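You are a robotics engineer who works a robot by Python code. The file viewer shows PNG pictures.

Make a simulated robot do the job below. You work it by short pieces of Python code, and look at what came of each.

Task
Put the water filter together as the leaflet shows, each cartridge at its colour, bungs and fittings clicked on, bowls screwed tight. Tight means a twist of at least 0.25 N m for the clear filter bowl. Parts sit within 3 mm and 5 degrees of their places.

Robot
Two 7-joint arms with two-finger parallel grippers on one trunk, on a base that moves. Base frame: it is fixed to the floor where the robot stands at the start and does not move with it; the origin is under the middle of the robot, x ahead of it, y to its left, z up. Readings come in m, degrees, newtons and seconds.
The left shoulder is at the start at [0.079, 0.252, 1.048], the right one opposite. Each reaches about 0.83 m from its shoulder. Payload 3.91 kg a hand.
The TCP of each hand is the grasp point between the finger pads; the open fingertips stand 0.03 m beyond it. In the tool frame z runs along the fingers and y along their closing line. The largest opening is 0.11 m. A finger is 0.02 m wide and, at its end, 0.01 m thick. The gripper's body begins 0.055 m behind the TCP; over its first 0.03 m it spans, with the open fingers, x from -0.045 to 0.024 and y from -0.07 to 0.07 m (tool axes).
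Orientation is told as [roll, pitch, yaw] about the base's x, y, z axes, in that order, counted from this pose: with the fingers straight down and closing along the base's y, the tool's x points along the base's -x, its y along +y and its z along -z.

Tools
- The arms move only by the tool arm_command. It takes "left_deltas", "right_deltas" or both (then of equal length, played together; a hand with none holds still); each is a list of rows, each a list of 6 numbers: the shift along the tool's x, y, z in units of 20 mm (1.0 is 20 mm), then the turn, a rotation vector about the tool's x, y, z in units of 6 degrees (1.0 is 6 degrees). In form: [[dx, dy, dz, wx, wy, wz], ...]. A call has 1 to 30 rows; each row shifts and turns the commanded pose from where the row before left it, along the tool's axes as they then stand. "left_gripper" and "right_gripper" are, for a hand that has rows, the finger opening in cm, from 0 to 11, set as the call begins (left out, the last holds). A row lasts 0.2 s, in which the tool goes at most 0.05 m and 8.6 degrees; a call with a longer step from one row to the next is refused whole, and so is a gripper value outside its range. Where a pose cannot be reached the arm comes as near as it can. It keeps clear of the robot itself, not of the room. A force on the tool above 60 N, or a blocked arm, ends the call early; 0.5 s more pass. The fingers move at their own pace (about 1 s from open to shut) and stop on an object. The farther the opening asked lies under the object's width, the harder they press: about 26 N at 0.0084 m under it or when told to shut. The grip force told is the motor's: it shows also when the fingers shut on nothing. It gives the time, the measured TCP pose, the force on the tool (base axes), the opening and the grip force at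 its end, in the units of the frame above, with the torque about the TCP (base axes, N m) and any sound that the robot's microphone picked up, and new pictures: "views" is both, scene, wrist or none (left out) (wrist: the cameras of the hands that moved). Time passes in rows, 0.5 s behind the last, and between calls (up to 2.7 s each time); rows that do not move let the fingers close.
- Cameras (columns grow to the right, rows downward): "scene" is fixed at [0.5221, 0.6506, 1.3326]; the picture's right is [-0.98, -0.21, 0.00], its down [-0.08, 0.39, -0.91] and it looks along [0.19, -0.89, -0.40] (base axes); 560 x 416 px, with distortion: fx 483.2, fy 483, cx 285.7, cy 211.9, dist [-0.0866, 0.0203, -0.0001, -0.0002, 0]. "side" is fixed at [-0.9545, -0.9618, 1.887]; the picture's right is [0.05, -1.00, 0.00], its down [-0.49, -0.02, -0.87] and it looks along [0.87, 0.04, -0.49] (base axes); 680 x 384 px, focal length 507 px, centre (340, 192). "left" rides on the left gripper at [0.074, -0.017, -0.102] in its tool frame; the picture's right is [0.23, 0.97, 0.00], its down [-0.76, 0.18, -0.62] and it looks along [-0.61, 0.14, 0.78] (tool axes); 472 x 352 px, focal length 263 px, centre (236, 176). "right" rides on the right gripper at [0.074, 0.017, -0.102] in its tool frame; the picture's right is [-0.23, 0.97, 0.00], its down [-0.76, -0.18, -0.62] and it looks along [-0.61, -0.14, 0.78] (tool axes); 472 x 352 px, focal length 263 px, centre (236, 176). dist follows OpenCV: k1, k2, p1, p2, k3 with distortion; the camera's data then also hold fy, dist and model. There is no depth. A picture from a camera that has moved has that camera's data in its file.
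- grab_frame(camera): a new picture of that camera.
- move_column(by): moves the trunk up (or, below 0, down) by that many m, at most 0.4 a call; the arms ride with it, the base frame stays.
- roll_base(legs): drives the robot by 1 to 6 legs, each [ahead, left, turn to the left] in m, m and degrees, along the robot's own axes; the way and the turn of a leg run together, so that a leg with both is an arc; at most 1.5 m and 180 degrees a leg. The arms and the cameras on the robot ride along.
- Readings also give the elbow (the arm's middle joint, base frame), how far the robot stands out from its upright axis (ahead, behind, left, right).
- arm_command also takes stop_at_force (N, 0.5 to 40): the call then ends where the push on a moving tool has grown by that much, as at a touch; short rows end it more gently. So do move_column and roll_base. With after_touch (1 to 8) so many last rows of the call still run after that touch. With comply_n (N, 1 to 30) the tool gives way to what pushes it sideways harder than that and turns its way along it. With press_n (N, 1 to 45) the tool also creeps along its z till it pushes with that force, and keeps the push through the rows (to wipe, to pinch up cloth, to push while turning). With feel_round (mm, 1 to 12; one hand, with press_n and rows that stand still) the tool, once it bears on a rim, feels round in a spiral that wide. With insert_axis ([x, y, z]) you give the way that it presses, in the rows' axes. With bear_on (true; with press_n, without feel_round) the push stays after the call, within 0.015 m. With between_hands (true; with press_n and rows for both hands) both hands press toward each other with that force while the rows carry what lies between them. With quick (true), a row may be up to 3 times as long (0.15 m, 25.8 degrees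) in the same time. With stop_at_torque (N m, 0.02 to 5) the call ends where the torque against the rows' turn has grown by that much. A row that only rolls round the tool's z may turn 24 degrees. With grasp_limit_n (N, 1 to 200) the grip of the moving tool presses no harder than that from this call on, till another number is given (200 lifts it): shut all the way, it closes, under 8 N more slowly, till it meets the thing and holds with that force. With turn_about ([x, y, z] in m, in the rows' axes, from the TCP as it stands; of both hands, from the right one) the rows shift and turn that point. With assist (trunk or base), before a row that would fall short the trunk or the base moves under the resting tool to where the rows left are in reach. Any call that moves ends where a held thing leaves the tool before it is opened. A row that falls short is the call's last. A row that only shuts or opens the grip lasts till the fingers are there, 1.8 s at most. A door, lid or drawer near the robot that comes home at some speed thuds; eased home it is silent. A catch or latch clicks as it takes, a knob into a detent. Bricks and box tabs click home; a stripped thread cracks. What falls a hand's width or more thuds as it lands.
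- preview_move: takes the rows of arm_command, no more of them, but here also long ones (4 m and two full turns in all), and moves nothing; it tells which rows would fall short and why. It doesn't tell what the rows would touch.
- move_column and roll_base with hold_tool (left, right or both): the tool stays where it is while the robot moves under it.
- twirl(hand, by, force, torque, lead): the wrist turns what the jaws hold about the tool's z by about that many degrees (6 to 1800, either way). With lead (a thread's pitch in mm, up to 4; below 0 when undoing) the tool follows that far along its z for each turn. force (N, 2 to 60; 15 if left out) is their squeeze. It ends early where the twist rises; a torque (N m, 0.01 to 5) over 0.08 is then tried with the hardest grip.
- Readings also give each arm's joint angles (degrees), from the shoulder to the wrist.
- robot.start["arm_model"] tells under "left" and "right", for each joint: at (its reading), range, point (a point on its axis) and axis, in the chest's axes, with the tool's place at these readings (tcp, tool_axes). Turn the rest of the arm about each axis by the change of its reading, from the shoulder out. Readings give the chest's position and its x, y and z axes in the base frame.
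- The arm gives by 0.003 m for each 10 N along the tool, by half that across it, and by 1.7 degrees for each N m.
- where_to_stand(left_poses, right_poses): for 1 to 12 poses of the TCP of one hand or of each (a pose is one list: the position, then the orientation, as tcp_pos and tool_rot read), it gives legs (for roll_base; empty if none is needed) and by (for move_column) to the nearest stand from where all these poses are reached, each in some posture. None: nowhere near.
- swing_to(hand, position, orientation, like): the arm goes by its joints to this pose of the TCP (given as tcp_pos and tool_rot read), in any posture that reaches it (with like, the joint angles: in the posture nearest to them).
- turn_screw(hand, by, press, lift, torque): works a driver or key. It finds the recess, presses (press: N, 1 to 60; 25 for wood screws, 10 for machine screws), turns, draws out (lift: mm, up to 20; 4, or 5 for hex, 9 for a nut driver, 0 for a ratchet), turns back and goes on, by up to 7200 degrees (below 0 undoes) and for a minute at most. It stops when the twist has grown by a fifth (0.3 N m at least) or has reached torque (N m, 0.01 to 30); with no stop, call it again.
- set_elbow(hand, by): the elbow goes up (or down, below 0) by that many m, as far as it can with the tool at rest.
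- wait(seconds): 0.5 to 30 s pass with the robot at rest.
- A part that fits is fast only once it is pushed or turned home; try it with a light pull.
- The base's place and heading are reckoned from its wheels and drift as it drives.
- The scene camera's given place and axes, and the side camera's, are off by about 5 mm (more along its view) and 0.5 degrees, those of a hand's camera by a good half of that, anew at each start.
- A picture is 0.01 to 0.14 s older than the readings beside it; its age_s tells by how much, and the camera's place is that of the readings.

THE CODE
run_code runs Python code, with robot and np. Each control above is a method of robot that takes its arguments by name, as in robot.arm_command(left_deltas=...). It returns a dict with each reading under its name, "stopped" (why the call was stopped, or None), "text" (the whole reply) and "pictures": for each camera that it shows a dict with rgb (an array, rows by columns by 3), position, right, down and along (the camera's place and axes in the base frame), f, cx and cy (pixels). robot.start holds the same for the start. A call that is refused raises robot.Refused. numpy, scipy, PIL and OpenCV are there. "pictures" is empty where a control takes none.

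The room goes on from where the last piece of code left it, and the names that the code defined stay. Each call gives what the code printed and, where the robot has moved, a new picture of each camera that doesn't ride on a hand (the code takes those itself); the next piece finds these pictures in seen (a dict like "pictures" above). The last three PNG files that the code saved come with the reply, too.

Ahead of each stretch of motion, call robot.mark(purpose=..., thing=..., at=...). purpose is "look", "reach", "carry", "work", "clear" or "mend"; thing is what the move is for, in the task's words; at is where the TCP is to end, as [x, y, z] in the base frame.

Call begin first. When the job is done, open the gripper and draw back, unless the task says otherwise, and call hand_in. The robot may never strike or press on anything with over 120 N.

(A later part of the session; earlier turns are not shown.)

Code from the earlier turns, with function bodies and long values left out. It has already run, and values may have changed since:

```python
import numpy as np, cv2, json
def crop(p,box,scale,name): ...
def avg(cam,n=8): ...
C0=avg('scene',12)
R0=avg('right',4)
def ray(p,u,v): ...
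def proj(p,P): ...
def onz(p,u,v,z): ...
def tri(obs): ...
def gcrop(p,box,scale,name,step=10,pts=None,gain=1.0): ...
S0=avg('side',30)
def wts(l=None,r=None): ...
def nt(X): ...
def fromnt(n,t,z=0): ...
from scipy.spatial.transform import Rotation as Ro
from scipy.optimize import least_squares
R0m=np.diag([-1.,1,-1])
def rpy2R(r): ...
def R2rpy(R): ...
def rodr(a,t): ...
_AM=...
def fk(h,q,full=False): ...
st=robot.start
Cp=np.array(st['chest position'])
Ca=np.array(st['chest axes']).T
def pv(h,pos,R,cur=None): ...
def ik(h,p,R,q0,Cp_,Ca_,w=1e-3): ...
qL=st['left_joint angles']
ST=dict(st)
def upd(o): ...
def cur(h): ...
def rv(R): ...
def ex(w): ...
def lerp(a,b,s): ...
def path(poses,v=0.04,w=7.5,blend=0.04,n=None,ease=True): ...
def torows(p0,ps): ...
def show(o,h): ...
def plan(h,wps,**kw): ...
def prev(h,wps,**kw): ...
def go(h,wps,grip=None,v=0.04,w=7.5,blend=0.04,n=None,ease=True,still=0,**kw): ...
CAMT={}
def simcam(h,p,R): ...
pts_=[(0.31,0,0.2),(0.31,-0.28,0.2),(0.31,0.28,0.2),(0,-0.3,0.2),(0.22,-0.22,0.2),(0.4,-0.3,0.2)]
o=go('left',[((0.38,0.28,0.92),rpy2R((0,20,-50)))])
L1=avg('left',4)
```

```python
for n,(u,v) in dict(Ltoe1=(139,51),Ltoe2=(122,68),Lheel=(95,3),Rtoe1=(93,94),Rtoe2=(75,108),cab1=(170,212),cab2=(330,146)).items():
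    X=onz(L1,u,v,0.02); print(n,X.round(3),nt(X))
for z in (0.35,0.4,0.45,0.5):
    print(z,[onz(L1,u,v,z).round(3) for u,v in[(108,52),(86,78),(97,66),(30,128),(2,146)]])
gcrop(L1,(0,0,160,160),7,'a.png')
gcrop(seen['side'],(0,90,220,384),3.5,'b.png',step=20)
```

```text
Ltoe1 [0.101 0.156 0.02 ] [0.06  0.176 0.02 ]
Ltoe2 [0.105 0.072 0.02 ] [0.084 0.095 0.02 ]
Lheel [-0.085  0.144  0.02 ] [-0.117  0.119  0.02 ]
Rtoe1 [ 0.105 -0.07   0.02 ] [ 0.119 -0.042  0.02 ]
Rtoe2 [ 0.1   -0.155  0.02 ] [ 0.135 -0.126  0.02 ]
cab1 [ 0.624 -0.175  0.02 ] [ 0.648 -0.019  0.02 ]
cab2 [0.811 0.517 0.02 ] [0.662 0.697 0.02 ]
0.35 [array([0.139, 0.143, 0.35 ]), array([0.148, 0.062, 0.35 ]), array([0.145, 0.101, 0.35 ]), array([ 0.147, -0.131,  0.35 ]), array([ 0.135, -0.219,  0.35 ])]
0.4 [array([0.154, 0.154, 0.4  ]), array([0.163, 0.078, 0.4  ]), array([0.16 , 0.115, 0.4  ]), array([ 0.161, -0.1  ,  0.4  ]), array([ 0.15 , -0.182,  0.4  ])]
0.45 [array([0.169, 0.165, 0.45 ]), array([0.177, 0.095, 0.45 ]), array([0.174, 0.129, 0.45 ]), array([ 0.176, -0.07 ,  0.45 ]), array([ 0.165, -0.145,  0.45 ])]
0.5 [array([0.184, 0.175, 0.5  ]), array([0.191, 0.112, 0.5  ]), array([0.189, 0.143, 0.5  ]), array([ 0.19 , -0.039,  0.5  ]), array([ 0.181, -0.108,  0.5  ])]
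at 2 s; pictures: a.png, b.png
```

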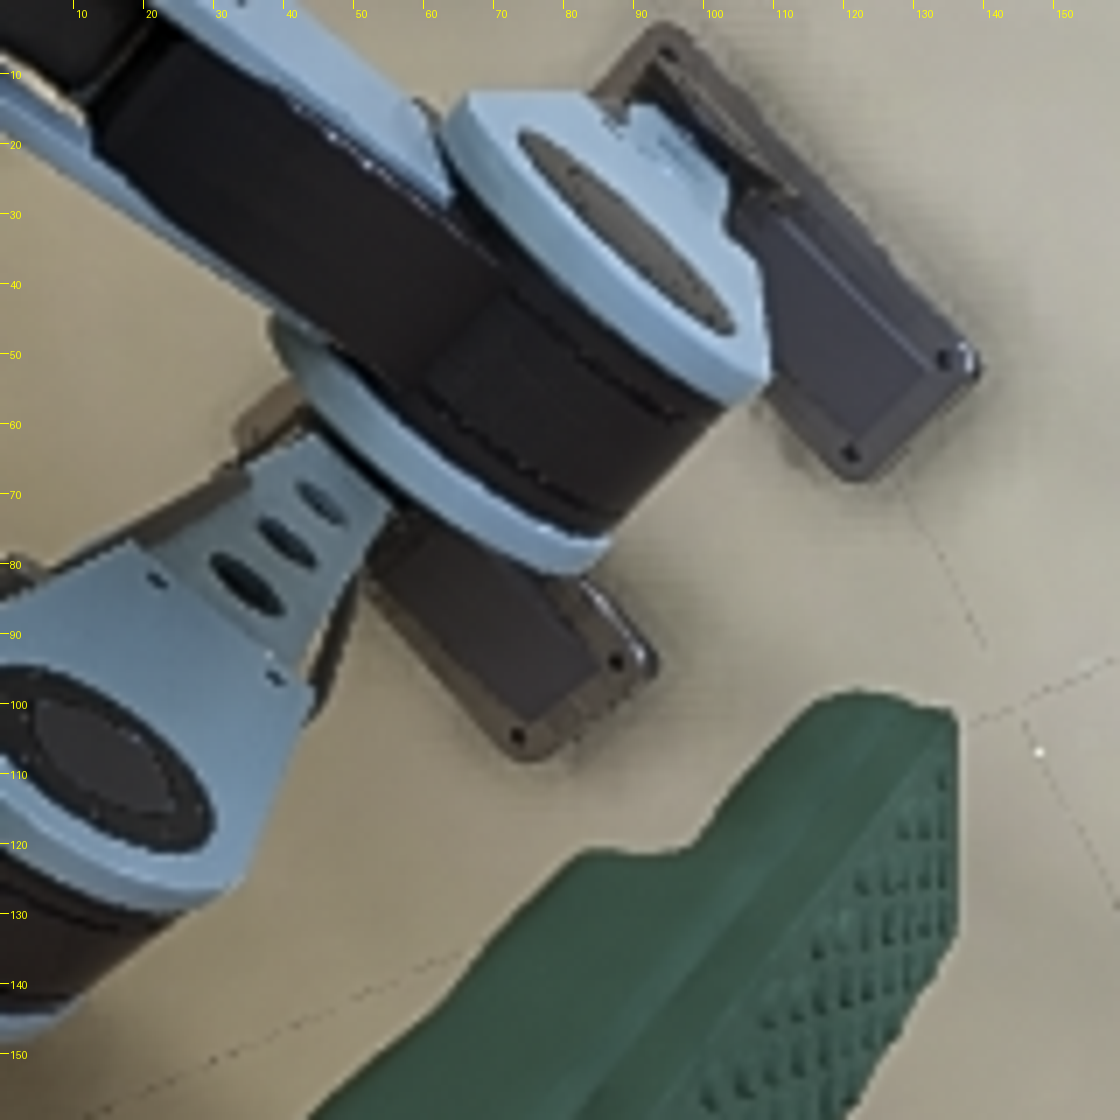

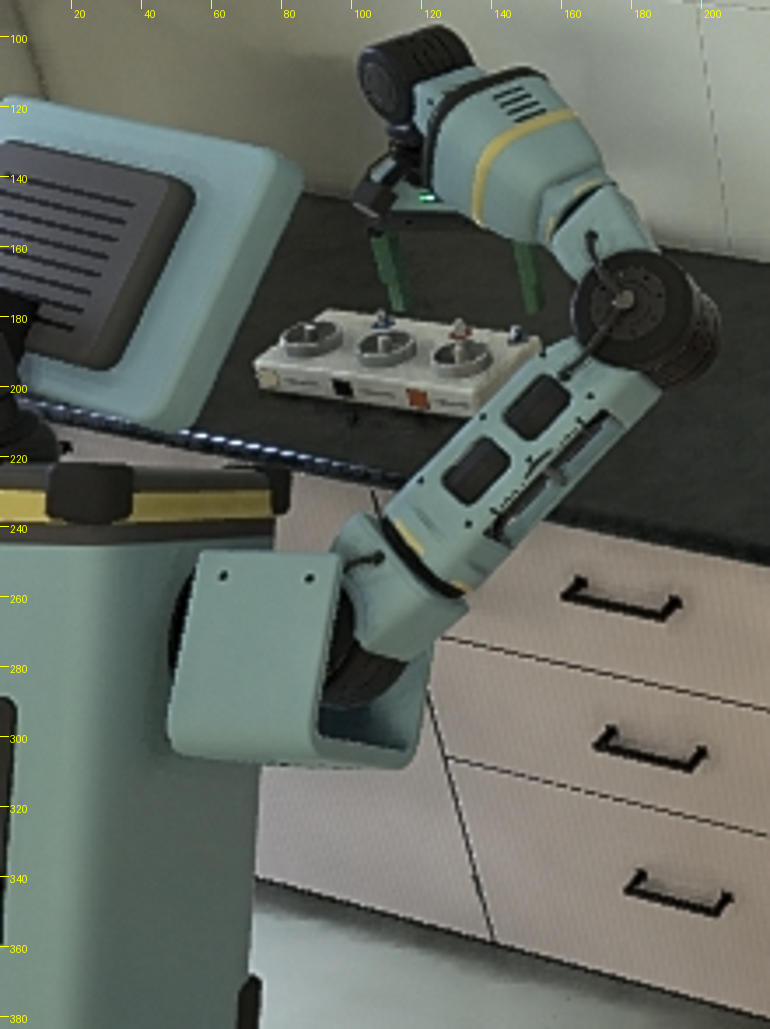

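```python
def Rz(a): return Ro.from_euler('z',a,degrees=True).as_matrix()
def tool(yaw,tilt=0,tdir=None,base=-14.0):
    # yaw in counter axes: direction in which the camera looks (tool -x); tilt: fingers lean toward tdir (default: yaw)
    if tdir is None: tdir=yaw
    a=np.radians(tdir+base); ax=np.array([np.sin(a),-np.cos(a),0])
    return ex(ax*np.radians(tilt))@Rz(yaw+base)@R0m
print(tool(0,20).round(2))
def emu(stand,poses,verbose=True):
    B=fromnt(stand[0],stand[1]); Rb=Rz(stand[2]-14)
    ps=[(Rb.T@(fromnt(*p)-B),Rb.T@R) for p,R in poses]
    p0=cur('right'); rows=torows(p0,ps)
    t=robot.preview_move(right_deltas=rows)['text']
    print(stand,t)
    if verbose:
        q=ST['right_joint angles']
        for (p,R),(pp,_) in zip(ps,poses):
            for s in (1,):
                q,e,er=ik('right',p,R,q,Cp,Ca)
            el=Rb@(Cp+Ca@fk('right',q,True)[2][3])+B
            print('   ',pp,q.round(0),round(e,4),round(er,1),'elbow',nt(el))
seq=[((0.9,0.05,1.1),tool(20)),((0.98,-0.2,1.05),tool(0)),((0.9,-0.45,1.05),tool(-20)),((0.9,-0.68,0.98),tool(-40,20)),((0.949,-0.766,0.88),tool(-50,25)),((0.9,-0.68,0.98),tool(-40,20)),((0.9,-0.45,1.0),tool(-20,20)),((0.95,-0.2,1.02),tool(0,20)),((0.9,0.05,1.0),tool(30,20)),((0.82,0.2,0.93),tool(50,25)),((0.747,0.344,0.92),tool(40)),((0.747,0.344,1.05),tool(40))]
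for stand in [(0.30,-0.135,58),(0.29,-0.11,45),(0.32,-0.17,70)]:
    emu(stand,seq)
```

```text
[[-0.91  0.24  0.33]
 [ 0.23  0.97 -0.08]
 [-0.34 -0.   -0.94]]
(0.3, -0.135, 58) right hand would fall short: row 2, 3, 4, 5, 6, 7, 8, 9 (row 2: joint 1, 6 at its end (1 is at the shoulder); short by 0.201 m and 15.0 degrees; another posture of the arm reaches the last pose; with assist the robot looks for a place from which the rows are in reach)
    (0.9, 0.05, 1.1) [ 162.   62. -101.   91.  110. -113.   70.] 0.0 0.0 elbow [ 0.87  -0.228  1.159]
    (0.98, -0.2, 1.05) [  92.  106.  -34.   98.  103. -114.   57.] 0.0 0.0 elbow [ 0.804 -0.418  1.109]
    (0.9, -0.45, 1.05) [ 112.  140.  -57.   98.  103. -114.   41.] 0.0 0.0 elbow [ 0.63  -0.522  1.109]
    (0.9, -0.68, 0.98) [ 132.  146.  -64.   77.   66. -100.   21.] 0.0 0.0 elbow [ 0.595 -0.533  1.02 ]
    (0.949, -0.766, 0.88) [138. 136. -74.  49.  57. -78.  17.] 0.0 0.0 elbow [ 0.658 -0.517  1.   ]
    (0.9, -0.68, 0.98) [ 132.  146.  -64.   77.   66. -100.   21.] 0.0 0.0 elbow [ 0.595 -0.533  1.02 ]
    (0.9, -0.45, 1.0) [ 135.  145.  -65.  117.   80. -109.   43.] 0.0 0.0 elbow [ 0.602 -0.531  1.009]
    (0.95, -0.2, 1.02) [ 130.  110.  -65.  122.   85. -110.   65.] 0.0 0.0 elbow [ 0.781 -0.45   1.05 ]
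    (0.9, 0.05, 1.0) [ 127.   74.  -70.  117.   82. -104.   68.] 0.0 0.0 elbow [ 0.883 -0.267  1.066]
    (0.82, 0.2, 0.93) [120.  52. -76. 113.  69. -91.  66.] 0.0 0.0 elbow [ 0.884 -0.141  1.043]
    (0.747, 0.344, 0.92) [ 122.   16.  -75.   61.   82. -102.   62.] 0.0 0.0 elbow [0.782 0.043 1.05 ]
    (0.747, 0.344, 1.05) [ 135.   10.  -72.   48.   85. -112.   57.] 0.0 0.0 elbow [0.752 0.057 1.125]
(0.29, -0.11, 45) right hand would fall short: row 3, 4, 5, 6, 7, 8, 12 (row 3: joint 1, 6 at its end (1 is at the shoulder); short by 0.263 m and 20.0 degrees; the last pose is in reach with the trunk moved by 0.1 m; with assist the robot looks for a place from which the rows are in reach)
    (0.9, 0.05, 1.1) [ 157.   45. -101.   80.  112. -107.   61.] 0.0 0.0 elbow [ 0.828 -0.232  1.188]
    (0.98, -0.2, 1.05) [ 169.   80. -110.   90.   98. -114.   56.] 0.0038 1.0 elbow [ 0.8   -0.413  1.104]
    (0.9, -0.45, 1.05) [ 107.  121.  -50.   96.  102. -114.   45.] 0.0 0.0 elbow [ 0.636 -0.542  1.109]
    (0.9, -0.68, 0.98) [116. 134. -72.  79.  82. -87.  30.] 0.0 0.0 elbow [ 0.56  -0.564  1.083]
    (0.949, -0.766, 0.88) [125. 122. -89.  52.  77. -69.  28.] 0.0 0.0 elbow [ 0.63  -0.55   1.045]
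    (0.9, -0.68, 0.98) [116. 134. -72.  79.  83. -86.  30.] 0.0 0.0 elbow [ 0.56  -0.563  1.085]
    (0.9, -0.45, 1.0) [115. 131. -64. 116.  88. -93.  50.] 0.0 0.0 elbow [ 0.575 -0.561  1.091]
    (0.95, -0.2, 1.02) [ 119.   91.  -58.  116.   83. -108.   65.] 0.0 0.0 elbow [ 0.774 -0.454  1.063]
    (0.9, 0.05, 1.0) [ 121.   55.  -65.  108.   77. -105.   62.] 0.0 0.0 elbow [ 0.857 -0.265  1.055]
    (0.82, 0.2, 0.93) [116.  35. -72. 102.  66. -92.  58.] 0.0 0.0 elbow [ 0.847 -0.15   1.024]
    (0.747, 0.344, 0.92) [ 122.   -6.  -71.   40.   74. -102.   49.] 0.0 0.0 elbow [0.713 0.042 1.054]
    (0.747, 0.344, 1.05) [ 139.  -18.  -57.   11.   65. -109.   34.] 0.0026 0.7 elbow [0.639 0.064 1.148]
(0.32, -0.17, 70) right hand would fall short: row 1, 2, 3, 4, 5, 6, 7, 8, 9 (row 1: joint 1, 6 at its end (1 is at the shoulder); short by 0.171 m and 35.0 degrees; another posture of the arm reaches the last pose; with assist the robot looks for a place from which the rows are in reach)
    (0.9, 0.05, 1.1) [ 169.   77. -102.  102.  108. -114.   78.] 0.0178 5.4 elbow [ 0.909 -0.22   1.118]
    (0.98, -0.2, 1.05) [ 108.  122.  -50.  104.  106. -114.   59.] 0.0 0.0 elbow [ 0.81  -0.421  1.108]
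    (0.9, -0.45, 1.05) [ 110.  146.  -62.   88.  102. -114.   37.] 0.0656 4.0 elbow [ 0.694 -0.49   1.122]
    (0.9, -0.68, 0.98) [ 149.  146.  -39.   73.   33. -114.    0.] 0.0165 1.4 elbow [ 0.689 -0.486  0.954]
    (0.949, -0.766, 0.88) [150. 142. -43.  48.  25. -88.   2.] 0.0 0.0 elbow [ 0.712 -0.477  0.956]
    (0.9, -0.68, 0.98) [ 149.  146.  -39.   73.   33. -114.    0.] 0.0165 1.4 elbow [ 0.689 -0.486  0.954]
    (0.9, -0.45, 1.0) [ 133.  146.  -62.  105.   77. -114.   41.] 0.0798 4.3 elbow [ 0.691 -0.498  1.019]
    (0.95, -0.2, 1.02) [ 131.  127.  -62.  128.   88. -113.   66.] 0.0 0.0 elbow [ 0.79  -0.446  1.038]
    (0.9, 0.05, 1.0) [ 126.   88.  -67.  124.   85. -106.   73.] 0.0 0.0 elbow [ 0.909 -0.261  1.062]
    (0.82, 0.2, 0.93) [118.  65. -74. 120.  70. -93.  71.] 0.0 0.0 elbow [ 0.914 -0.127  1.043]
    (0.747, 0.344, 0.92) [ 121.   30.  -74.   72.   83. -103.   70.] 0.0 0.0 elbow [0.822 0.052 1.043]
    (0.747, 0.344, 1.05) [ 134.   25.  -72.   60.   88. -114.   66.] 0.0 0.0 elbow [0.797 0.066 1.116]
at 2 s; pictures: scene, side
```

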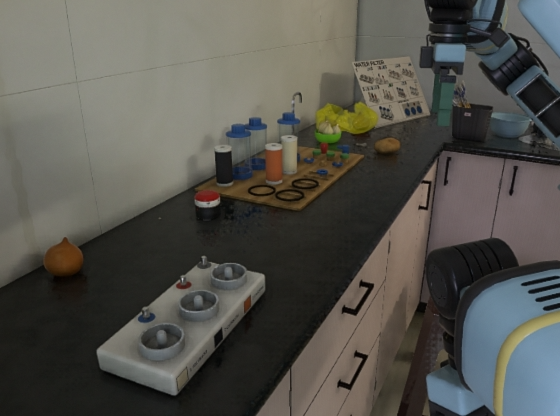

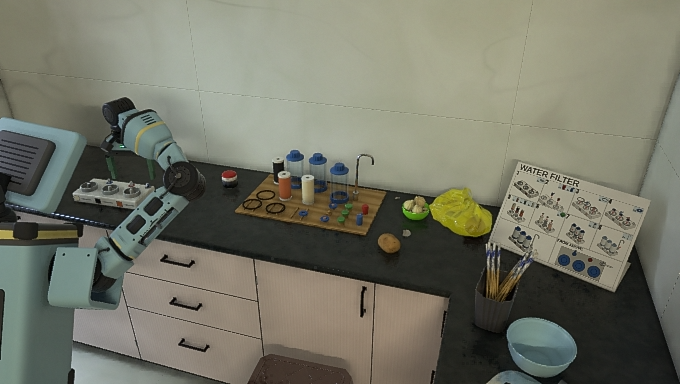

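```python
robot.mark(purpose='reach',thing='red cap fitting',at=[0.735,-0.972,0.89])
o=upd(robot.move_column(by=0.12,hold_tool='both')); print(o['text'])
L2=avg('left',3); gcrop(L2,(0,0,236,176),5,'a.png')
```

```text
time_s: 5.0
left_tcp_pos: [0.3795, 0.2778, 0.9193]
left_tool_rot: [-0.2, 20.1, -49.9]
left_contact_force: [0.3, 0.2, -0.1]
left_torque: [-0.01, 0.0, -0.01]
left_grip_width: 0.11
left_grip_force: 0.1
left_joint angles: [119.5, 51.2, -110.0, 119.9, -88.1, 93.8, -161.7]
left_elbow: [0.2879, 0.4933, 1.1822]
right_tcp_pos: [0.4195, -0.2442, 1.1811]
right_tool_rot: [0.1, 0.1, 0.1]
right_contact_force: [1.1, 0.1, -0.6]
right_torque: [0.0, 0.01, -0.02]
right_grip_width: 0.1099
right_grip_force: 0.1
right_joint angles: [150.4, 50.7, -99.2, 109.9, 118.4, -100.3, 59.9]
right_elbow: [0.2458, -0.4887, 1.3036]
trunk travel left (down, up): [-0.43, 0.085]
robot x, y, heading: [-0.0002, -0.0023, 0.2]
stands out: [0.476, 0.28, 0.565, 0.561]
chest position: [0.0371, -0.0008, 1.1752]
chest axes: [[0.9157, 0.0, -0.4019], [0.0, 1.0, 0.0], [0.4019, 0.0, 0.9157]]
at 5 s; pictures: scene, side, a.png
```

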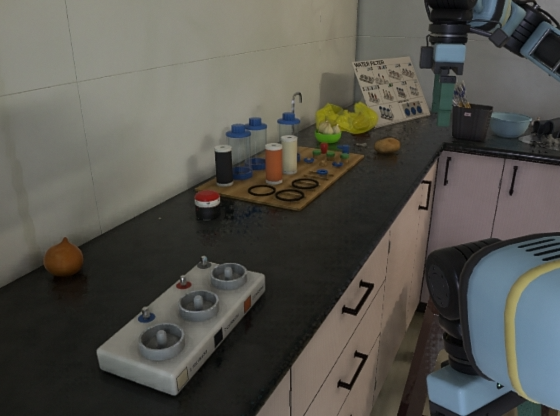

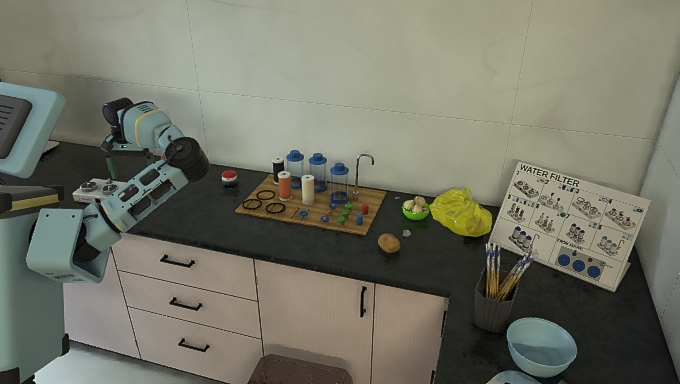

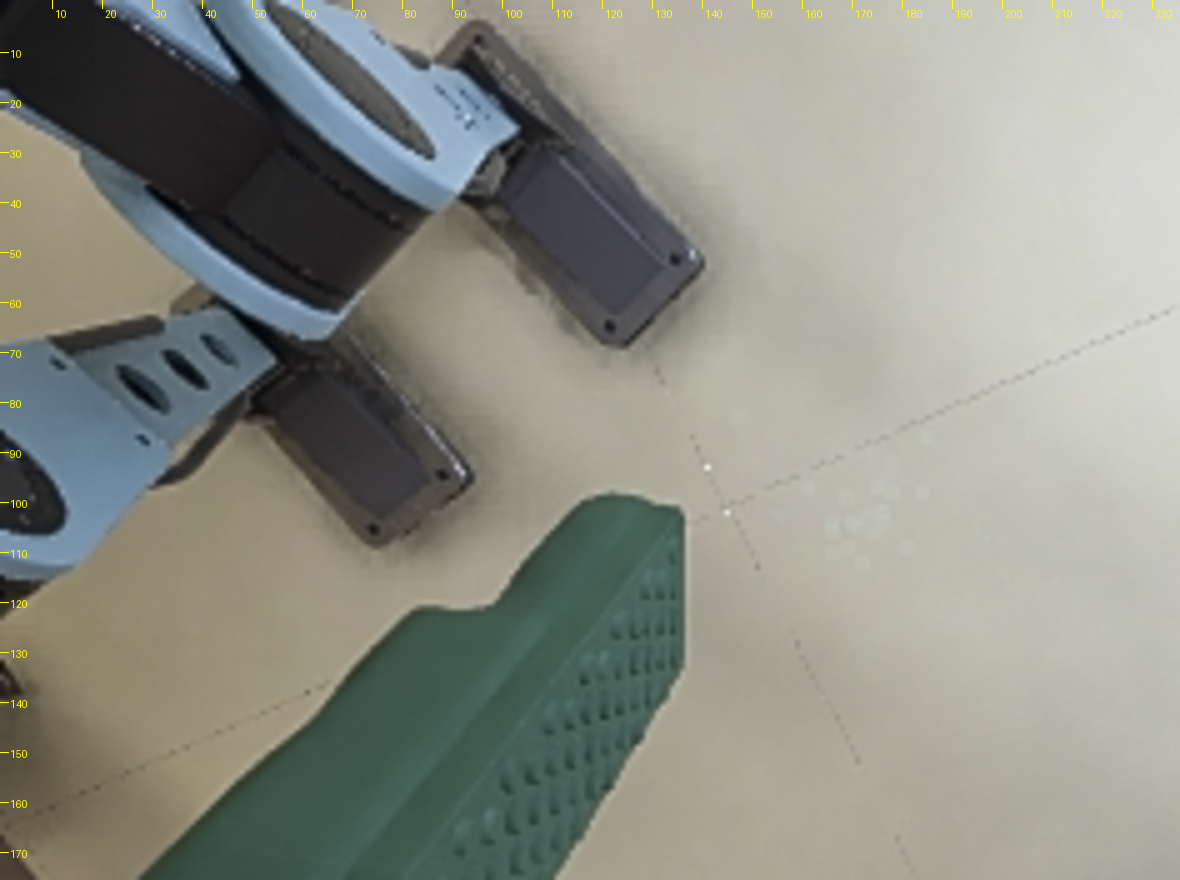

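```python
Cp=np.array(ST['chest position']);Ca=np.array(ST['chest axes']).T
for obs in ([(C0,372,286),(S0,193,262),(R0,210,84)],[(C0,345,310),(S0,161,258),(R0,266,86)]):
    print(nt(tri([obs[0],obs[2]])[0]),nt(tri(obs[:2])[0]),nt(tri(obs[1:])[0]))
def emu2(stand,poses,n=30,startp=None):
    B=fromnt(stand[0],stand[1]); Rb=Rz(stand[2]-14)
    ps=[(Rb.T@(fromnt(*p)-B),Rb.T@R) for p,R in poses]
    p0=cur('right'); pp=[ps[0]]+path(ps,n=n-1,ease=False,blend=0.1); rows=torows(p0,pp)
    t=robot.preview_move(right_deltas=rows)['text']
    sh=Rb@(Cp+Ca@np.array([.02,-.252,0]))+B
    print(stand,nt(sh),t)
for stand in [(0.33,-0.06,45),(0.335,-0.03,35),(0.325,-0.10,52)]:
    emu2(stand,[((0.747,0.344,0.92),tool(30)),((0.85,0.15,1.0),tool(20)),((0.95,-0.2,1.02),tool(0)),((0.868,-0.326,0.88),tool(0))])
    emu2(stand,[((0.747,0.344,0.92),tool(30)),((0.85,0.15,1.0),tool(20)),((0.95,-0.2,1.05),tool(0)),((0.86,-0.55,1.0),tool(0)),((0.846,-0.638,0.88),tool(0))])
    emu2(stand,[((0.747,0.344,0.92),tool(30)),((0.85,0.15,1.0),tool(20)),((0.95,-0.2,1.05),tool(-20)),((0.86,-0.55,1.0),tool(-50,20)),((0.949,-0.766,0.88),tool(-55,35))])
```

```text
[ 0.589 -0.19   0.722] [ 0.596 -0.195  0.725] [ 0.593 -0.195  0.731]
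[ 0.603 -0.069  0.721] [ 0.605 -0.061  0.725] [ 0.587 -0.071  0.733]
(0.33, -0.06, 45) [ 0.548 -0.2    1.167] every row is in reach
(0.33, -0.06, 45) [ 0.548 -0.2    1.167] every row is in reach
(0.33, -0.06, 45) [ 0.548 -0.2    1.167] every row is in reach
(0.335, -0.03, 35) [ 0.525 -0.205  1.167] every row is in reach
(0.335, -0.03, 35) [ 0.525 -0.205  1.167] every row is in reach
(0.335, -0.03, 35) [ 0.525 -0.205  1.167] every row is in reach
(0.325, -0.1, 52) [ 0.558 -0.212  1.167] every row is in reach
(0.325, -0.1, 52) [ 0.558 -0.212  1.167] right hand would fall short: row 27, 28, 29, 30 (row 27: joint 2, 6 at its end (1 is at the shoulder); short by 0.01 m and 0.0 degrees; another posture of the arm reaches the last pose; with assist the robot looks for a place from which the rows are in reach)
(0.325, -0.1, 52) [ 0.558 -0.212  1.167] right hand would fall short: row 23, 24, 25, 26, 27, 28, 29 (row 23: joint 2, 6 at its end (1 is at the shoulder); short by 0.022 m and 2.0 degrees; another posture of the arm reaches the last pose; with assist the robot looks for a place from which the rows are in reach)
at 5 s; pictures: scene, side
```

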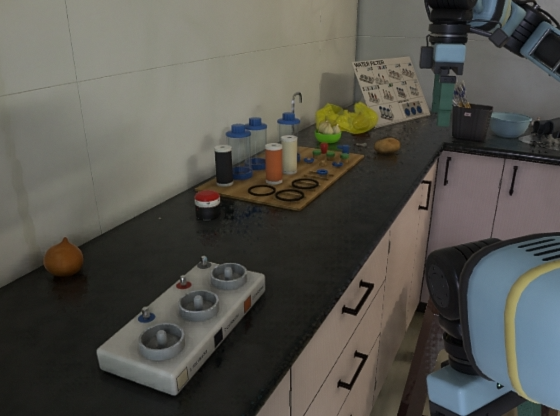

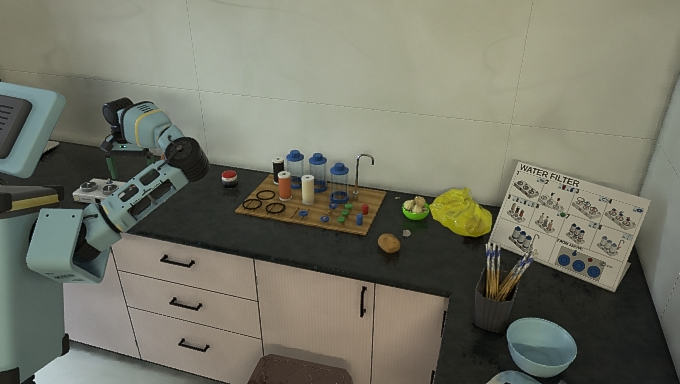

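```python
def leg_to(n,t,hd):
    x,y,h=ST['robot x, y, heading']; B=fromnt(n,t); d=Rz(-h)@(B-np.array([x,y,0])); a=np.radians(hd-14-h)
    if abs(a)>1e-4:
        V=np.array([[np.sin(a),-(1-np.cos(a))],[1-np.cos(a),np.sin(a)]])/a; u=np.linalg.solve(V,d[:2])
    else: u=d[:2]
    return [float(u[0]),float(u[1]),float(np.degrees(a))]
lg=leg_to(0.30,-0.05,40); print(lg)
o=upd(robot.roll_base(legs=[lg])); print(o['text']); b=ST['robot x, y, heading']; print(nt(np.array([b[0],b[1],0])),b[2]+14)
L3=avg('left',3); gcrop(L3,(0,0,300,230),4,'a.png')
R1=avg('right',3); gcrop(R1,(0,0,472,352),2.5,'b.png',step=20)
```

```text
[0.24708491743029606, -0.1805004067219556, 25.8]
time_s: 7.6
left_tcp_pos: [0.4942, 0.2996, 0.9183]
left_tool_rot: [-0.1, 20.0, -23.2]
left_contact_force: [0.0, 0.1, -0.6]
left_torque: [-0.02, -0.03, 0.01]
left_grip_width: 0.11
left_grip_force: 0.0
left_joint angles: [119.6, 51.2, -110.0, 120.0, -88.0, 93.8, -161.7]
left_elbow: [0.311, 0.449, 1.1804]
right_tcp_pos: [0.7668, -0.1491, 1.1827]
right_tool_rot: [0.0, 0.0, 26.7]
right_contact_force: [0.0, 0.4, 0.1]
right_torque: [0.03, -0.01, 0.01]
right_grip_width: 0.1099
right_grip_force: 0.1
right_joint angles: [150.4, 50.7, -99.2, 109.9, 118.4, -100.4, 59.9]
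right_elbow: [0.7228, -0.4471, 1.303]
trunk travel left (down, up): [-0.428, 0.086]
robot x, y, heading: [0.2797, -0.1238, 26.8]
stands out: [0.476, 0.28, 0.565, 0.561]
chest position: [0.315, -0.1028, 1.1754]
chest axes: [[0.8173, 0.4125, -0.4022], [-0.4505, 0.8928, 0.0002], [0.3592, 0.181, 0.9156]]
[ 0.301 -0.052  0.   ] 40.8
at 8 s; pictures: scene, side, a.png, b.png
```

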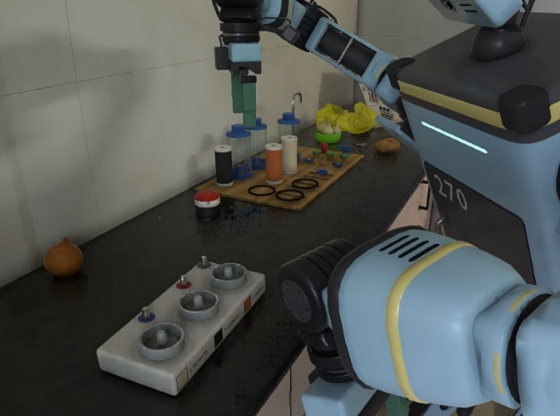

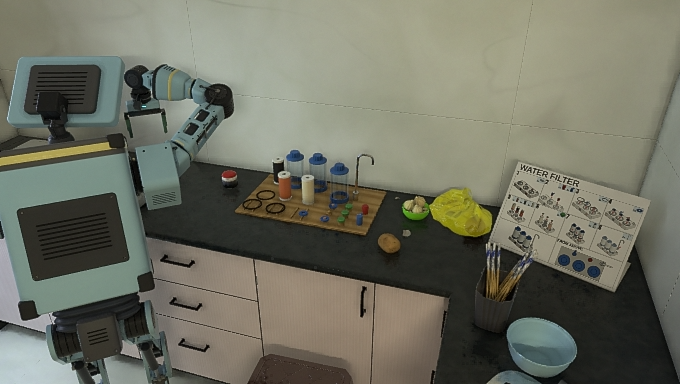

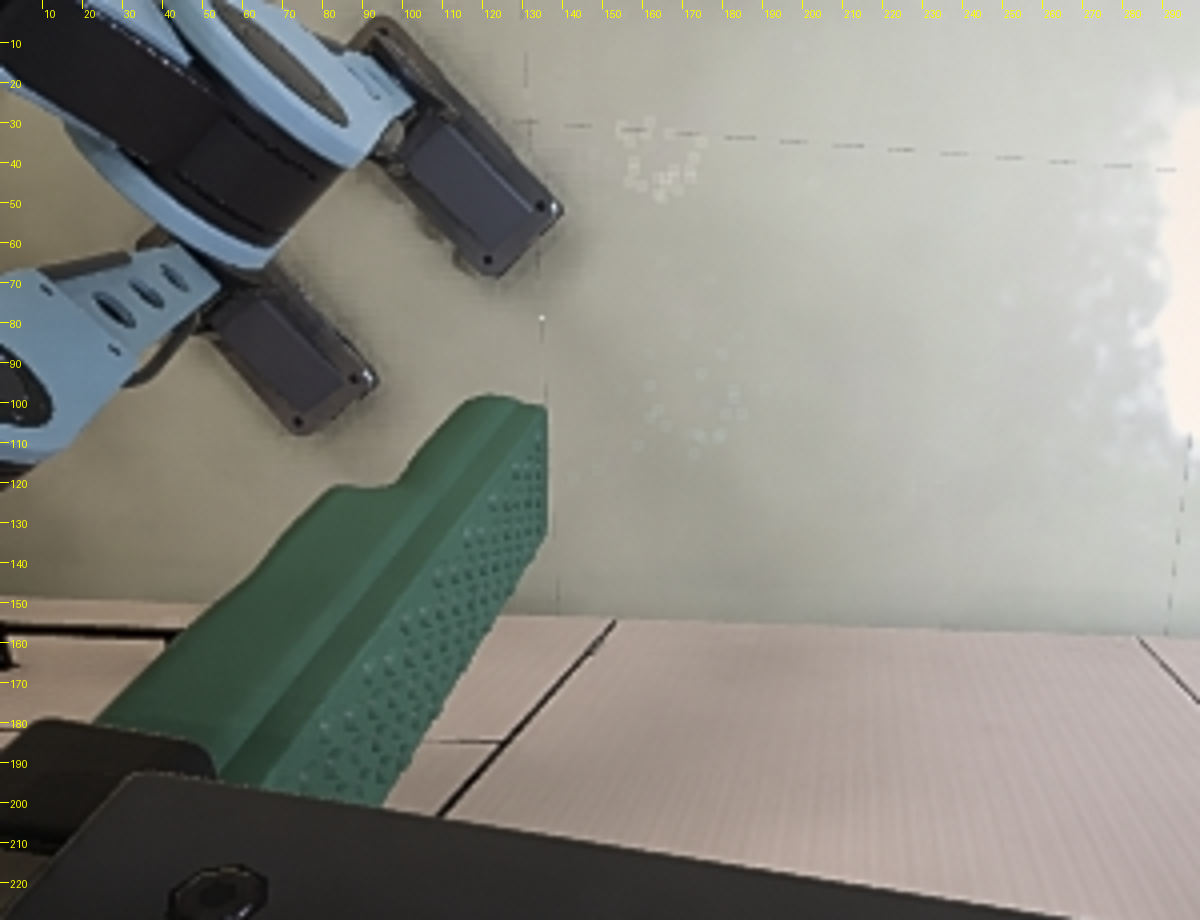

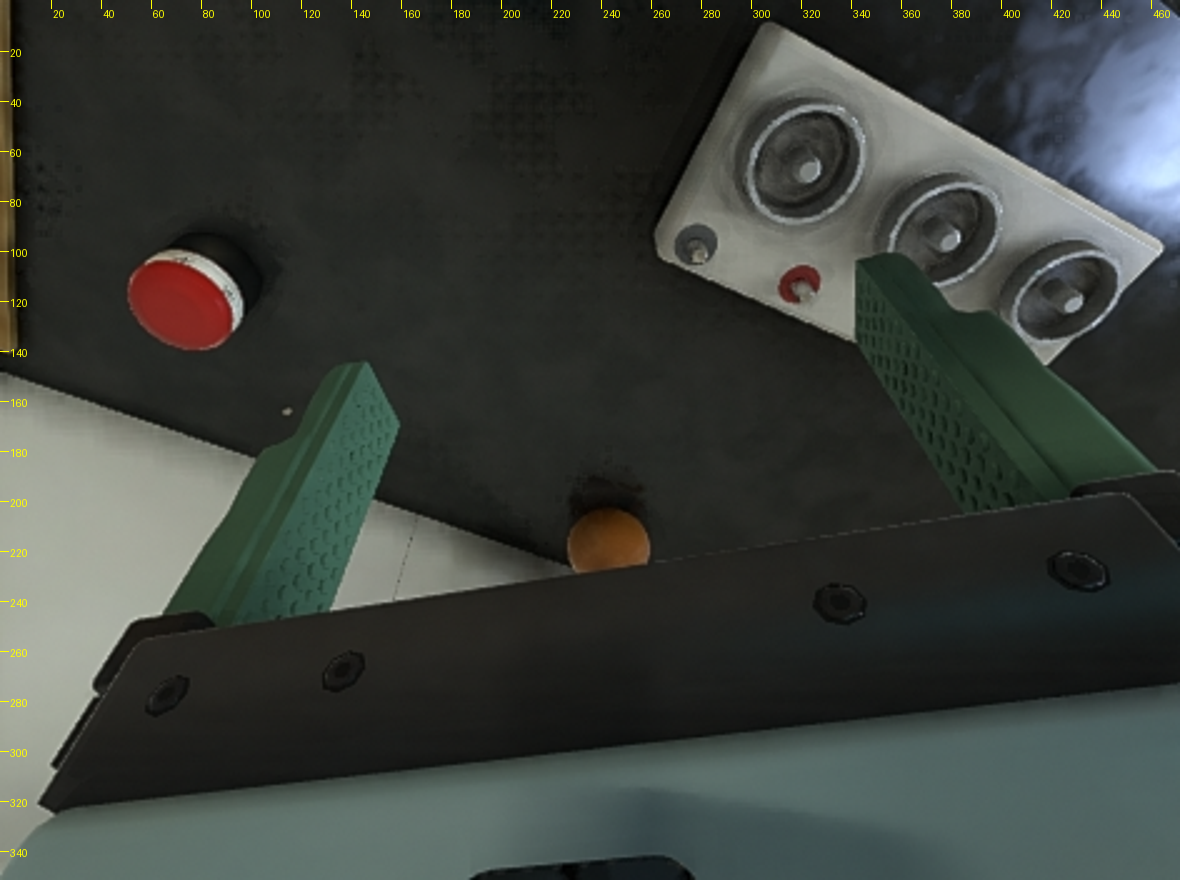

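```python
for z in (0.3,0.4,0.45,0.5):
    print(z,'knee',nt(onz(L3,0,122,z)),nt(onz(L3,15,112,z)),'handle',nt(onz(L3,20,157,z)))
print('toe',nt(onz(L3,75,108,0.02)),nt(onz(L3,94,94,0.02)))
print('cab',nt(onz(L3,154,155,0.1)),nt(onz(L3,20,149,0.1)))
hs=[fromnt(0.595,t,z) for z in(0.725,0.53,0.27) for t in(-0.19,-0.065)]
print(proj(L3,hs).round(0)); print(proj(seen['side'],hs).round(0))
gcrop(seen['side'],(20,260,260,384),5,'a.png')
```

```text
0.3 knee [ 0.492 -0.155  0.3  ] [ 0.465 -0.114  0.3  ] handle [ 0.585 -0.124  0.3  ]
0.4 knee [ 0.476 -0.081  0.4  ] [ 0.452 -0.044  0.4  ] handle [ 0.556 -0.054  0.4  ]
0.45 knee [ 0.468 -0.043  0.45 ] [ 0.446 -0.01   0.45 ] handle [ 0.542 -0.018  0.45 ]
0.5 knee [ 0.459 -0.006  0.5  ] [0.439 0.025 0.5  ] handle [0.527 0.017 0.5  ]
toe [ 0.475 -0.1    0.02 ] [ 0.423 -0.029  0.02 ]
cab [0.618 0.189 0.1  ] [ 0.615 -0.26   0.1  ]
[[-284.  253.]
 [-166.  253.]
 [-100.  192.]
 [ -29.  193.]
 [   3.  157.]
 [  50.  158.]]
[[190. 264.]
 [161. 258.]
 [198. 304.]
 [170. 298.]
 [206. 351.]
 [180. 345.]]
at 8 s; pictures: a.png
```

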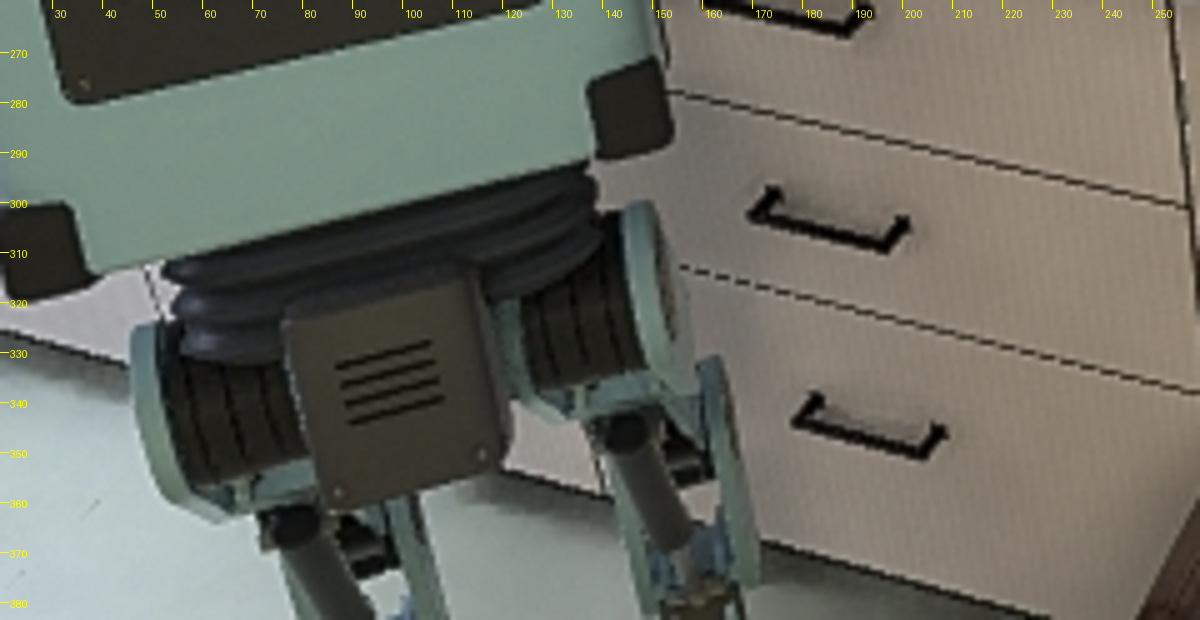

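```python
lg=leg_to(0.35,-0.055,40.8); lg[2]=0.0; print(lg)
o=upd(robot.roll_base(legs=[lg],hold_tool='left')); print(o['text']); b=ST['robot x, y, heading']; print(nt(np.array([b[0],b[1],0])),b[2]+14)
Cp=np.array(ST['chest position']);Ca=np.array(ST['chest axes']).T
print('shoulder',nt(Cp+Ca@np.array([.02,-.252,0])))
R2=avg('right',8); gcrop(R2,(240,0,472,160),5.5,'a.png')
C1=avg('scene',10)
L4=avg('left',3); gcrop(L4,(0,0,300,230),3,'b.png')
```

```text
[0.035172522374950964, -0.033719367002176565, 0.0]
time_s: 9.4
left_tcp_pos: [0.492, 0.2999, 0.9191]
left_tool_rot: [-0.2, 20.0, -23.0]
left_contact_force: [0.1, 0.5, 0.0]
left_torque: [0.01, 0.0, 0.02]
left_grip_width: 0.11
left_grip_force: 0.0
left_joint angles: [120.0, 60.0, -111.1, 127.6, -90.9, 94.8, -162.5]
left_elbow: [0.3111, 0.4458, 1.1794]
right_tcp_pos: [0.811, -0.1623, 1.1808]
right_tool_rot: [0.0, 0.0, 26.7]
right_contact_force: [0.4, -0.6, 1.0]
right_torque: [0.02, -0.02, -0.02]
right_grip_width: 0.1099
right_grip_force: 0.0
right_joint angles: [150.4, 50.7, -99.2, 109.9, 118.4, -100.4, 59.9]
right_elbow: [0.7676, -0.4609, 1.3001]
trunk travel left (down, up): [-0.428, 0.086]
robot x, y, heading: [0.3264, -0.1346, 26.7]
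stands out: [0.469, 0.28, 0.597, 0.561]
chest position: [0.3605, -0.1169, 1.1757]
chest axes: [[0.8174, 0.4129, -0.4016], [-0.451, 0.8925, -0.0003], [0.3583, 0.1814, 0.9158]]
[ 0.349 -0.052  0.   ] 40.7
shoulder [ 0.557 -0.205  1.168]
at 9 s; pictures: scene, side, a.png, b.png
```

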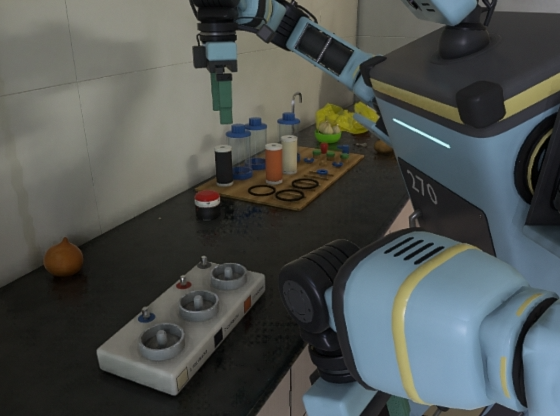

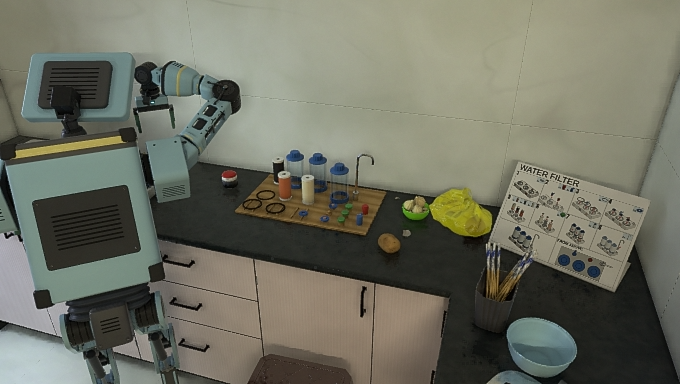

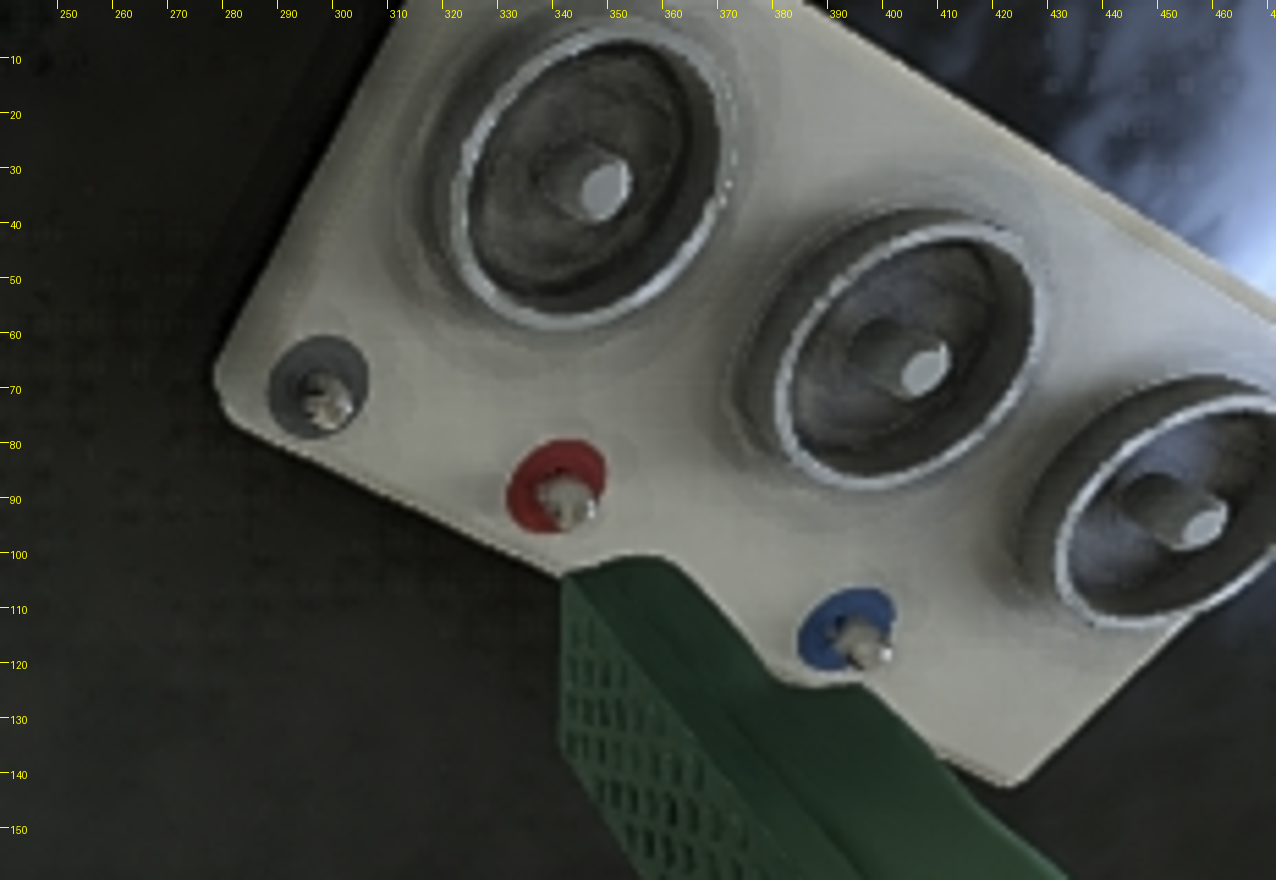

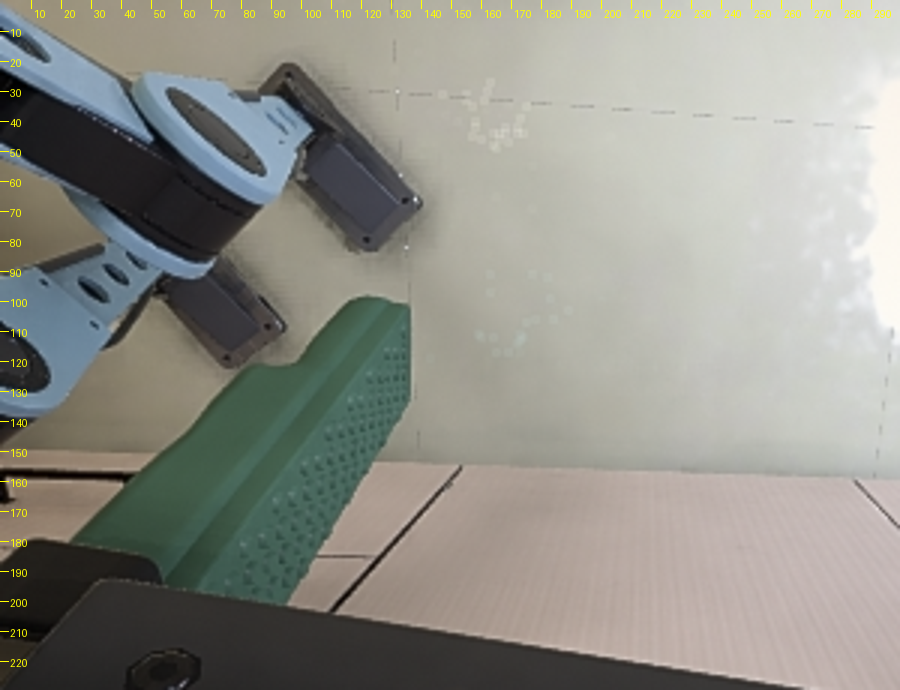

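```python
def snap(n=6,h='right'):
    p=avg(h,n); p['tcp'],p['R']=cur(h); p['w']=ST[h+'_grip_width']; return p
R2['tcp'],R2['R']=cur('right'); R2['w']=ST['right_grip_width']
p,R=cur('right')
tips=[p+R@np.array([sx*.01,sy*.055,.03]) for sy in(1,-1) for sx in(1,-1)]
print(proj(R2,tips).round(1))
gcrop(R2,(100,125,190,200),12,'a.png',pts=proj(R2,tips),gain=2)
gcrop(R2,(320,85,410,160),12,'b.png',pts=proj(R2,tips),gain=2)
A=np.array([R2['right'],R2['down'],R2['along']]).T
print(R.T@(R2['position']-p),R.T@A, R2['position'],R2['right'])
```

```text
[[336.4  98.6]
 [336.2 131.8]
 [141.5 140.1]
 [155.6 167.1]]
[ 0.07442346  0.01605142 -0.1025    ] [[-0.22581256 -0.76208364 -0.60685411]
 [ 0.9742176  -0.17732676 -0.13988704]
 [-0.001      -0.6228      0.7823    ]] [ 0.7373 -0.1814  1.2833] [-0.236   0.9718  0.001 ]
at 9 s; pictures: a.png, b.png
```

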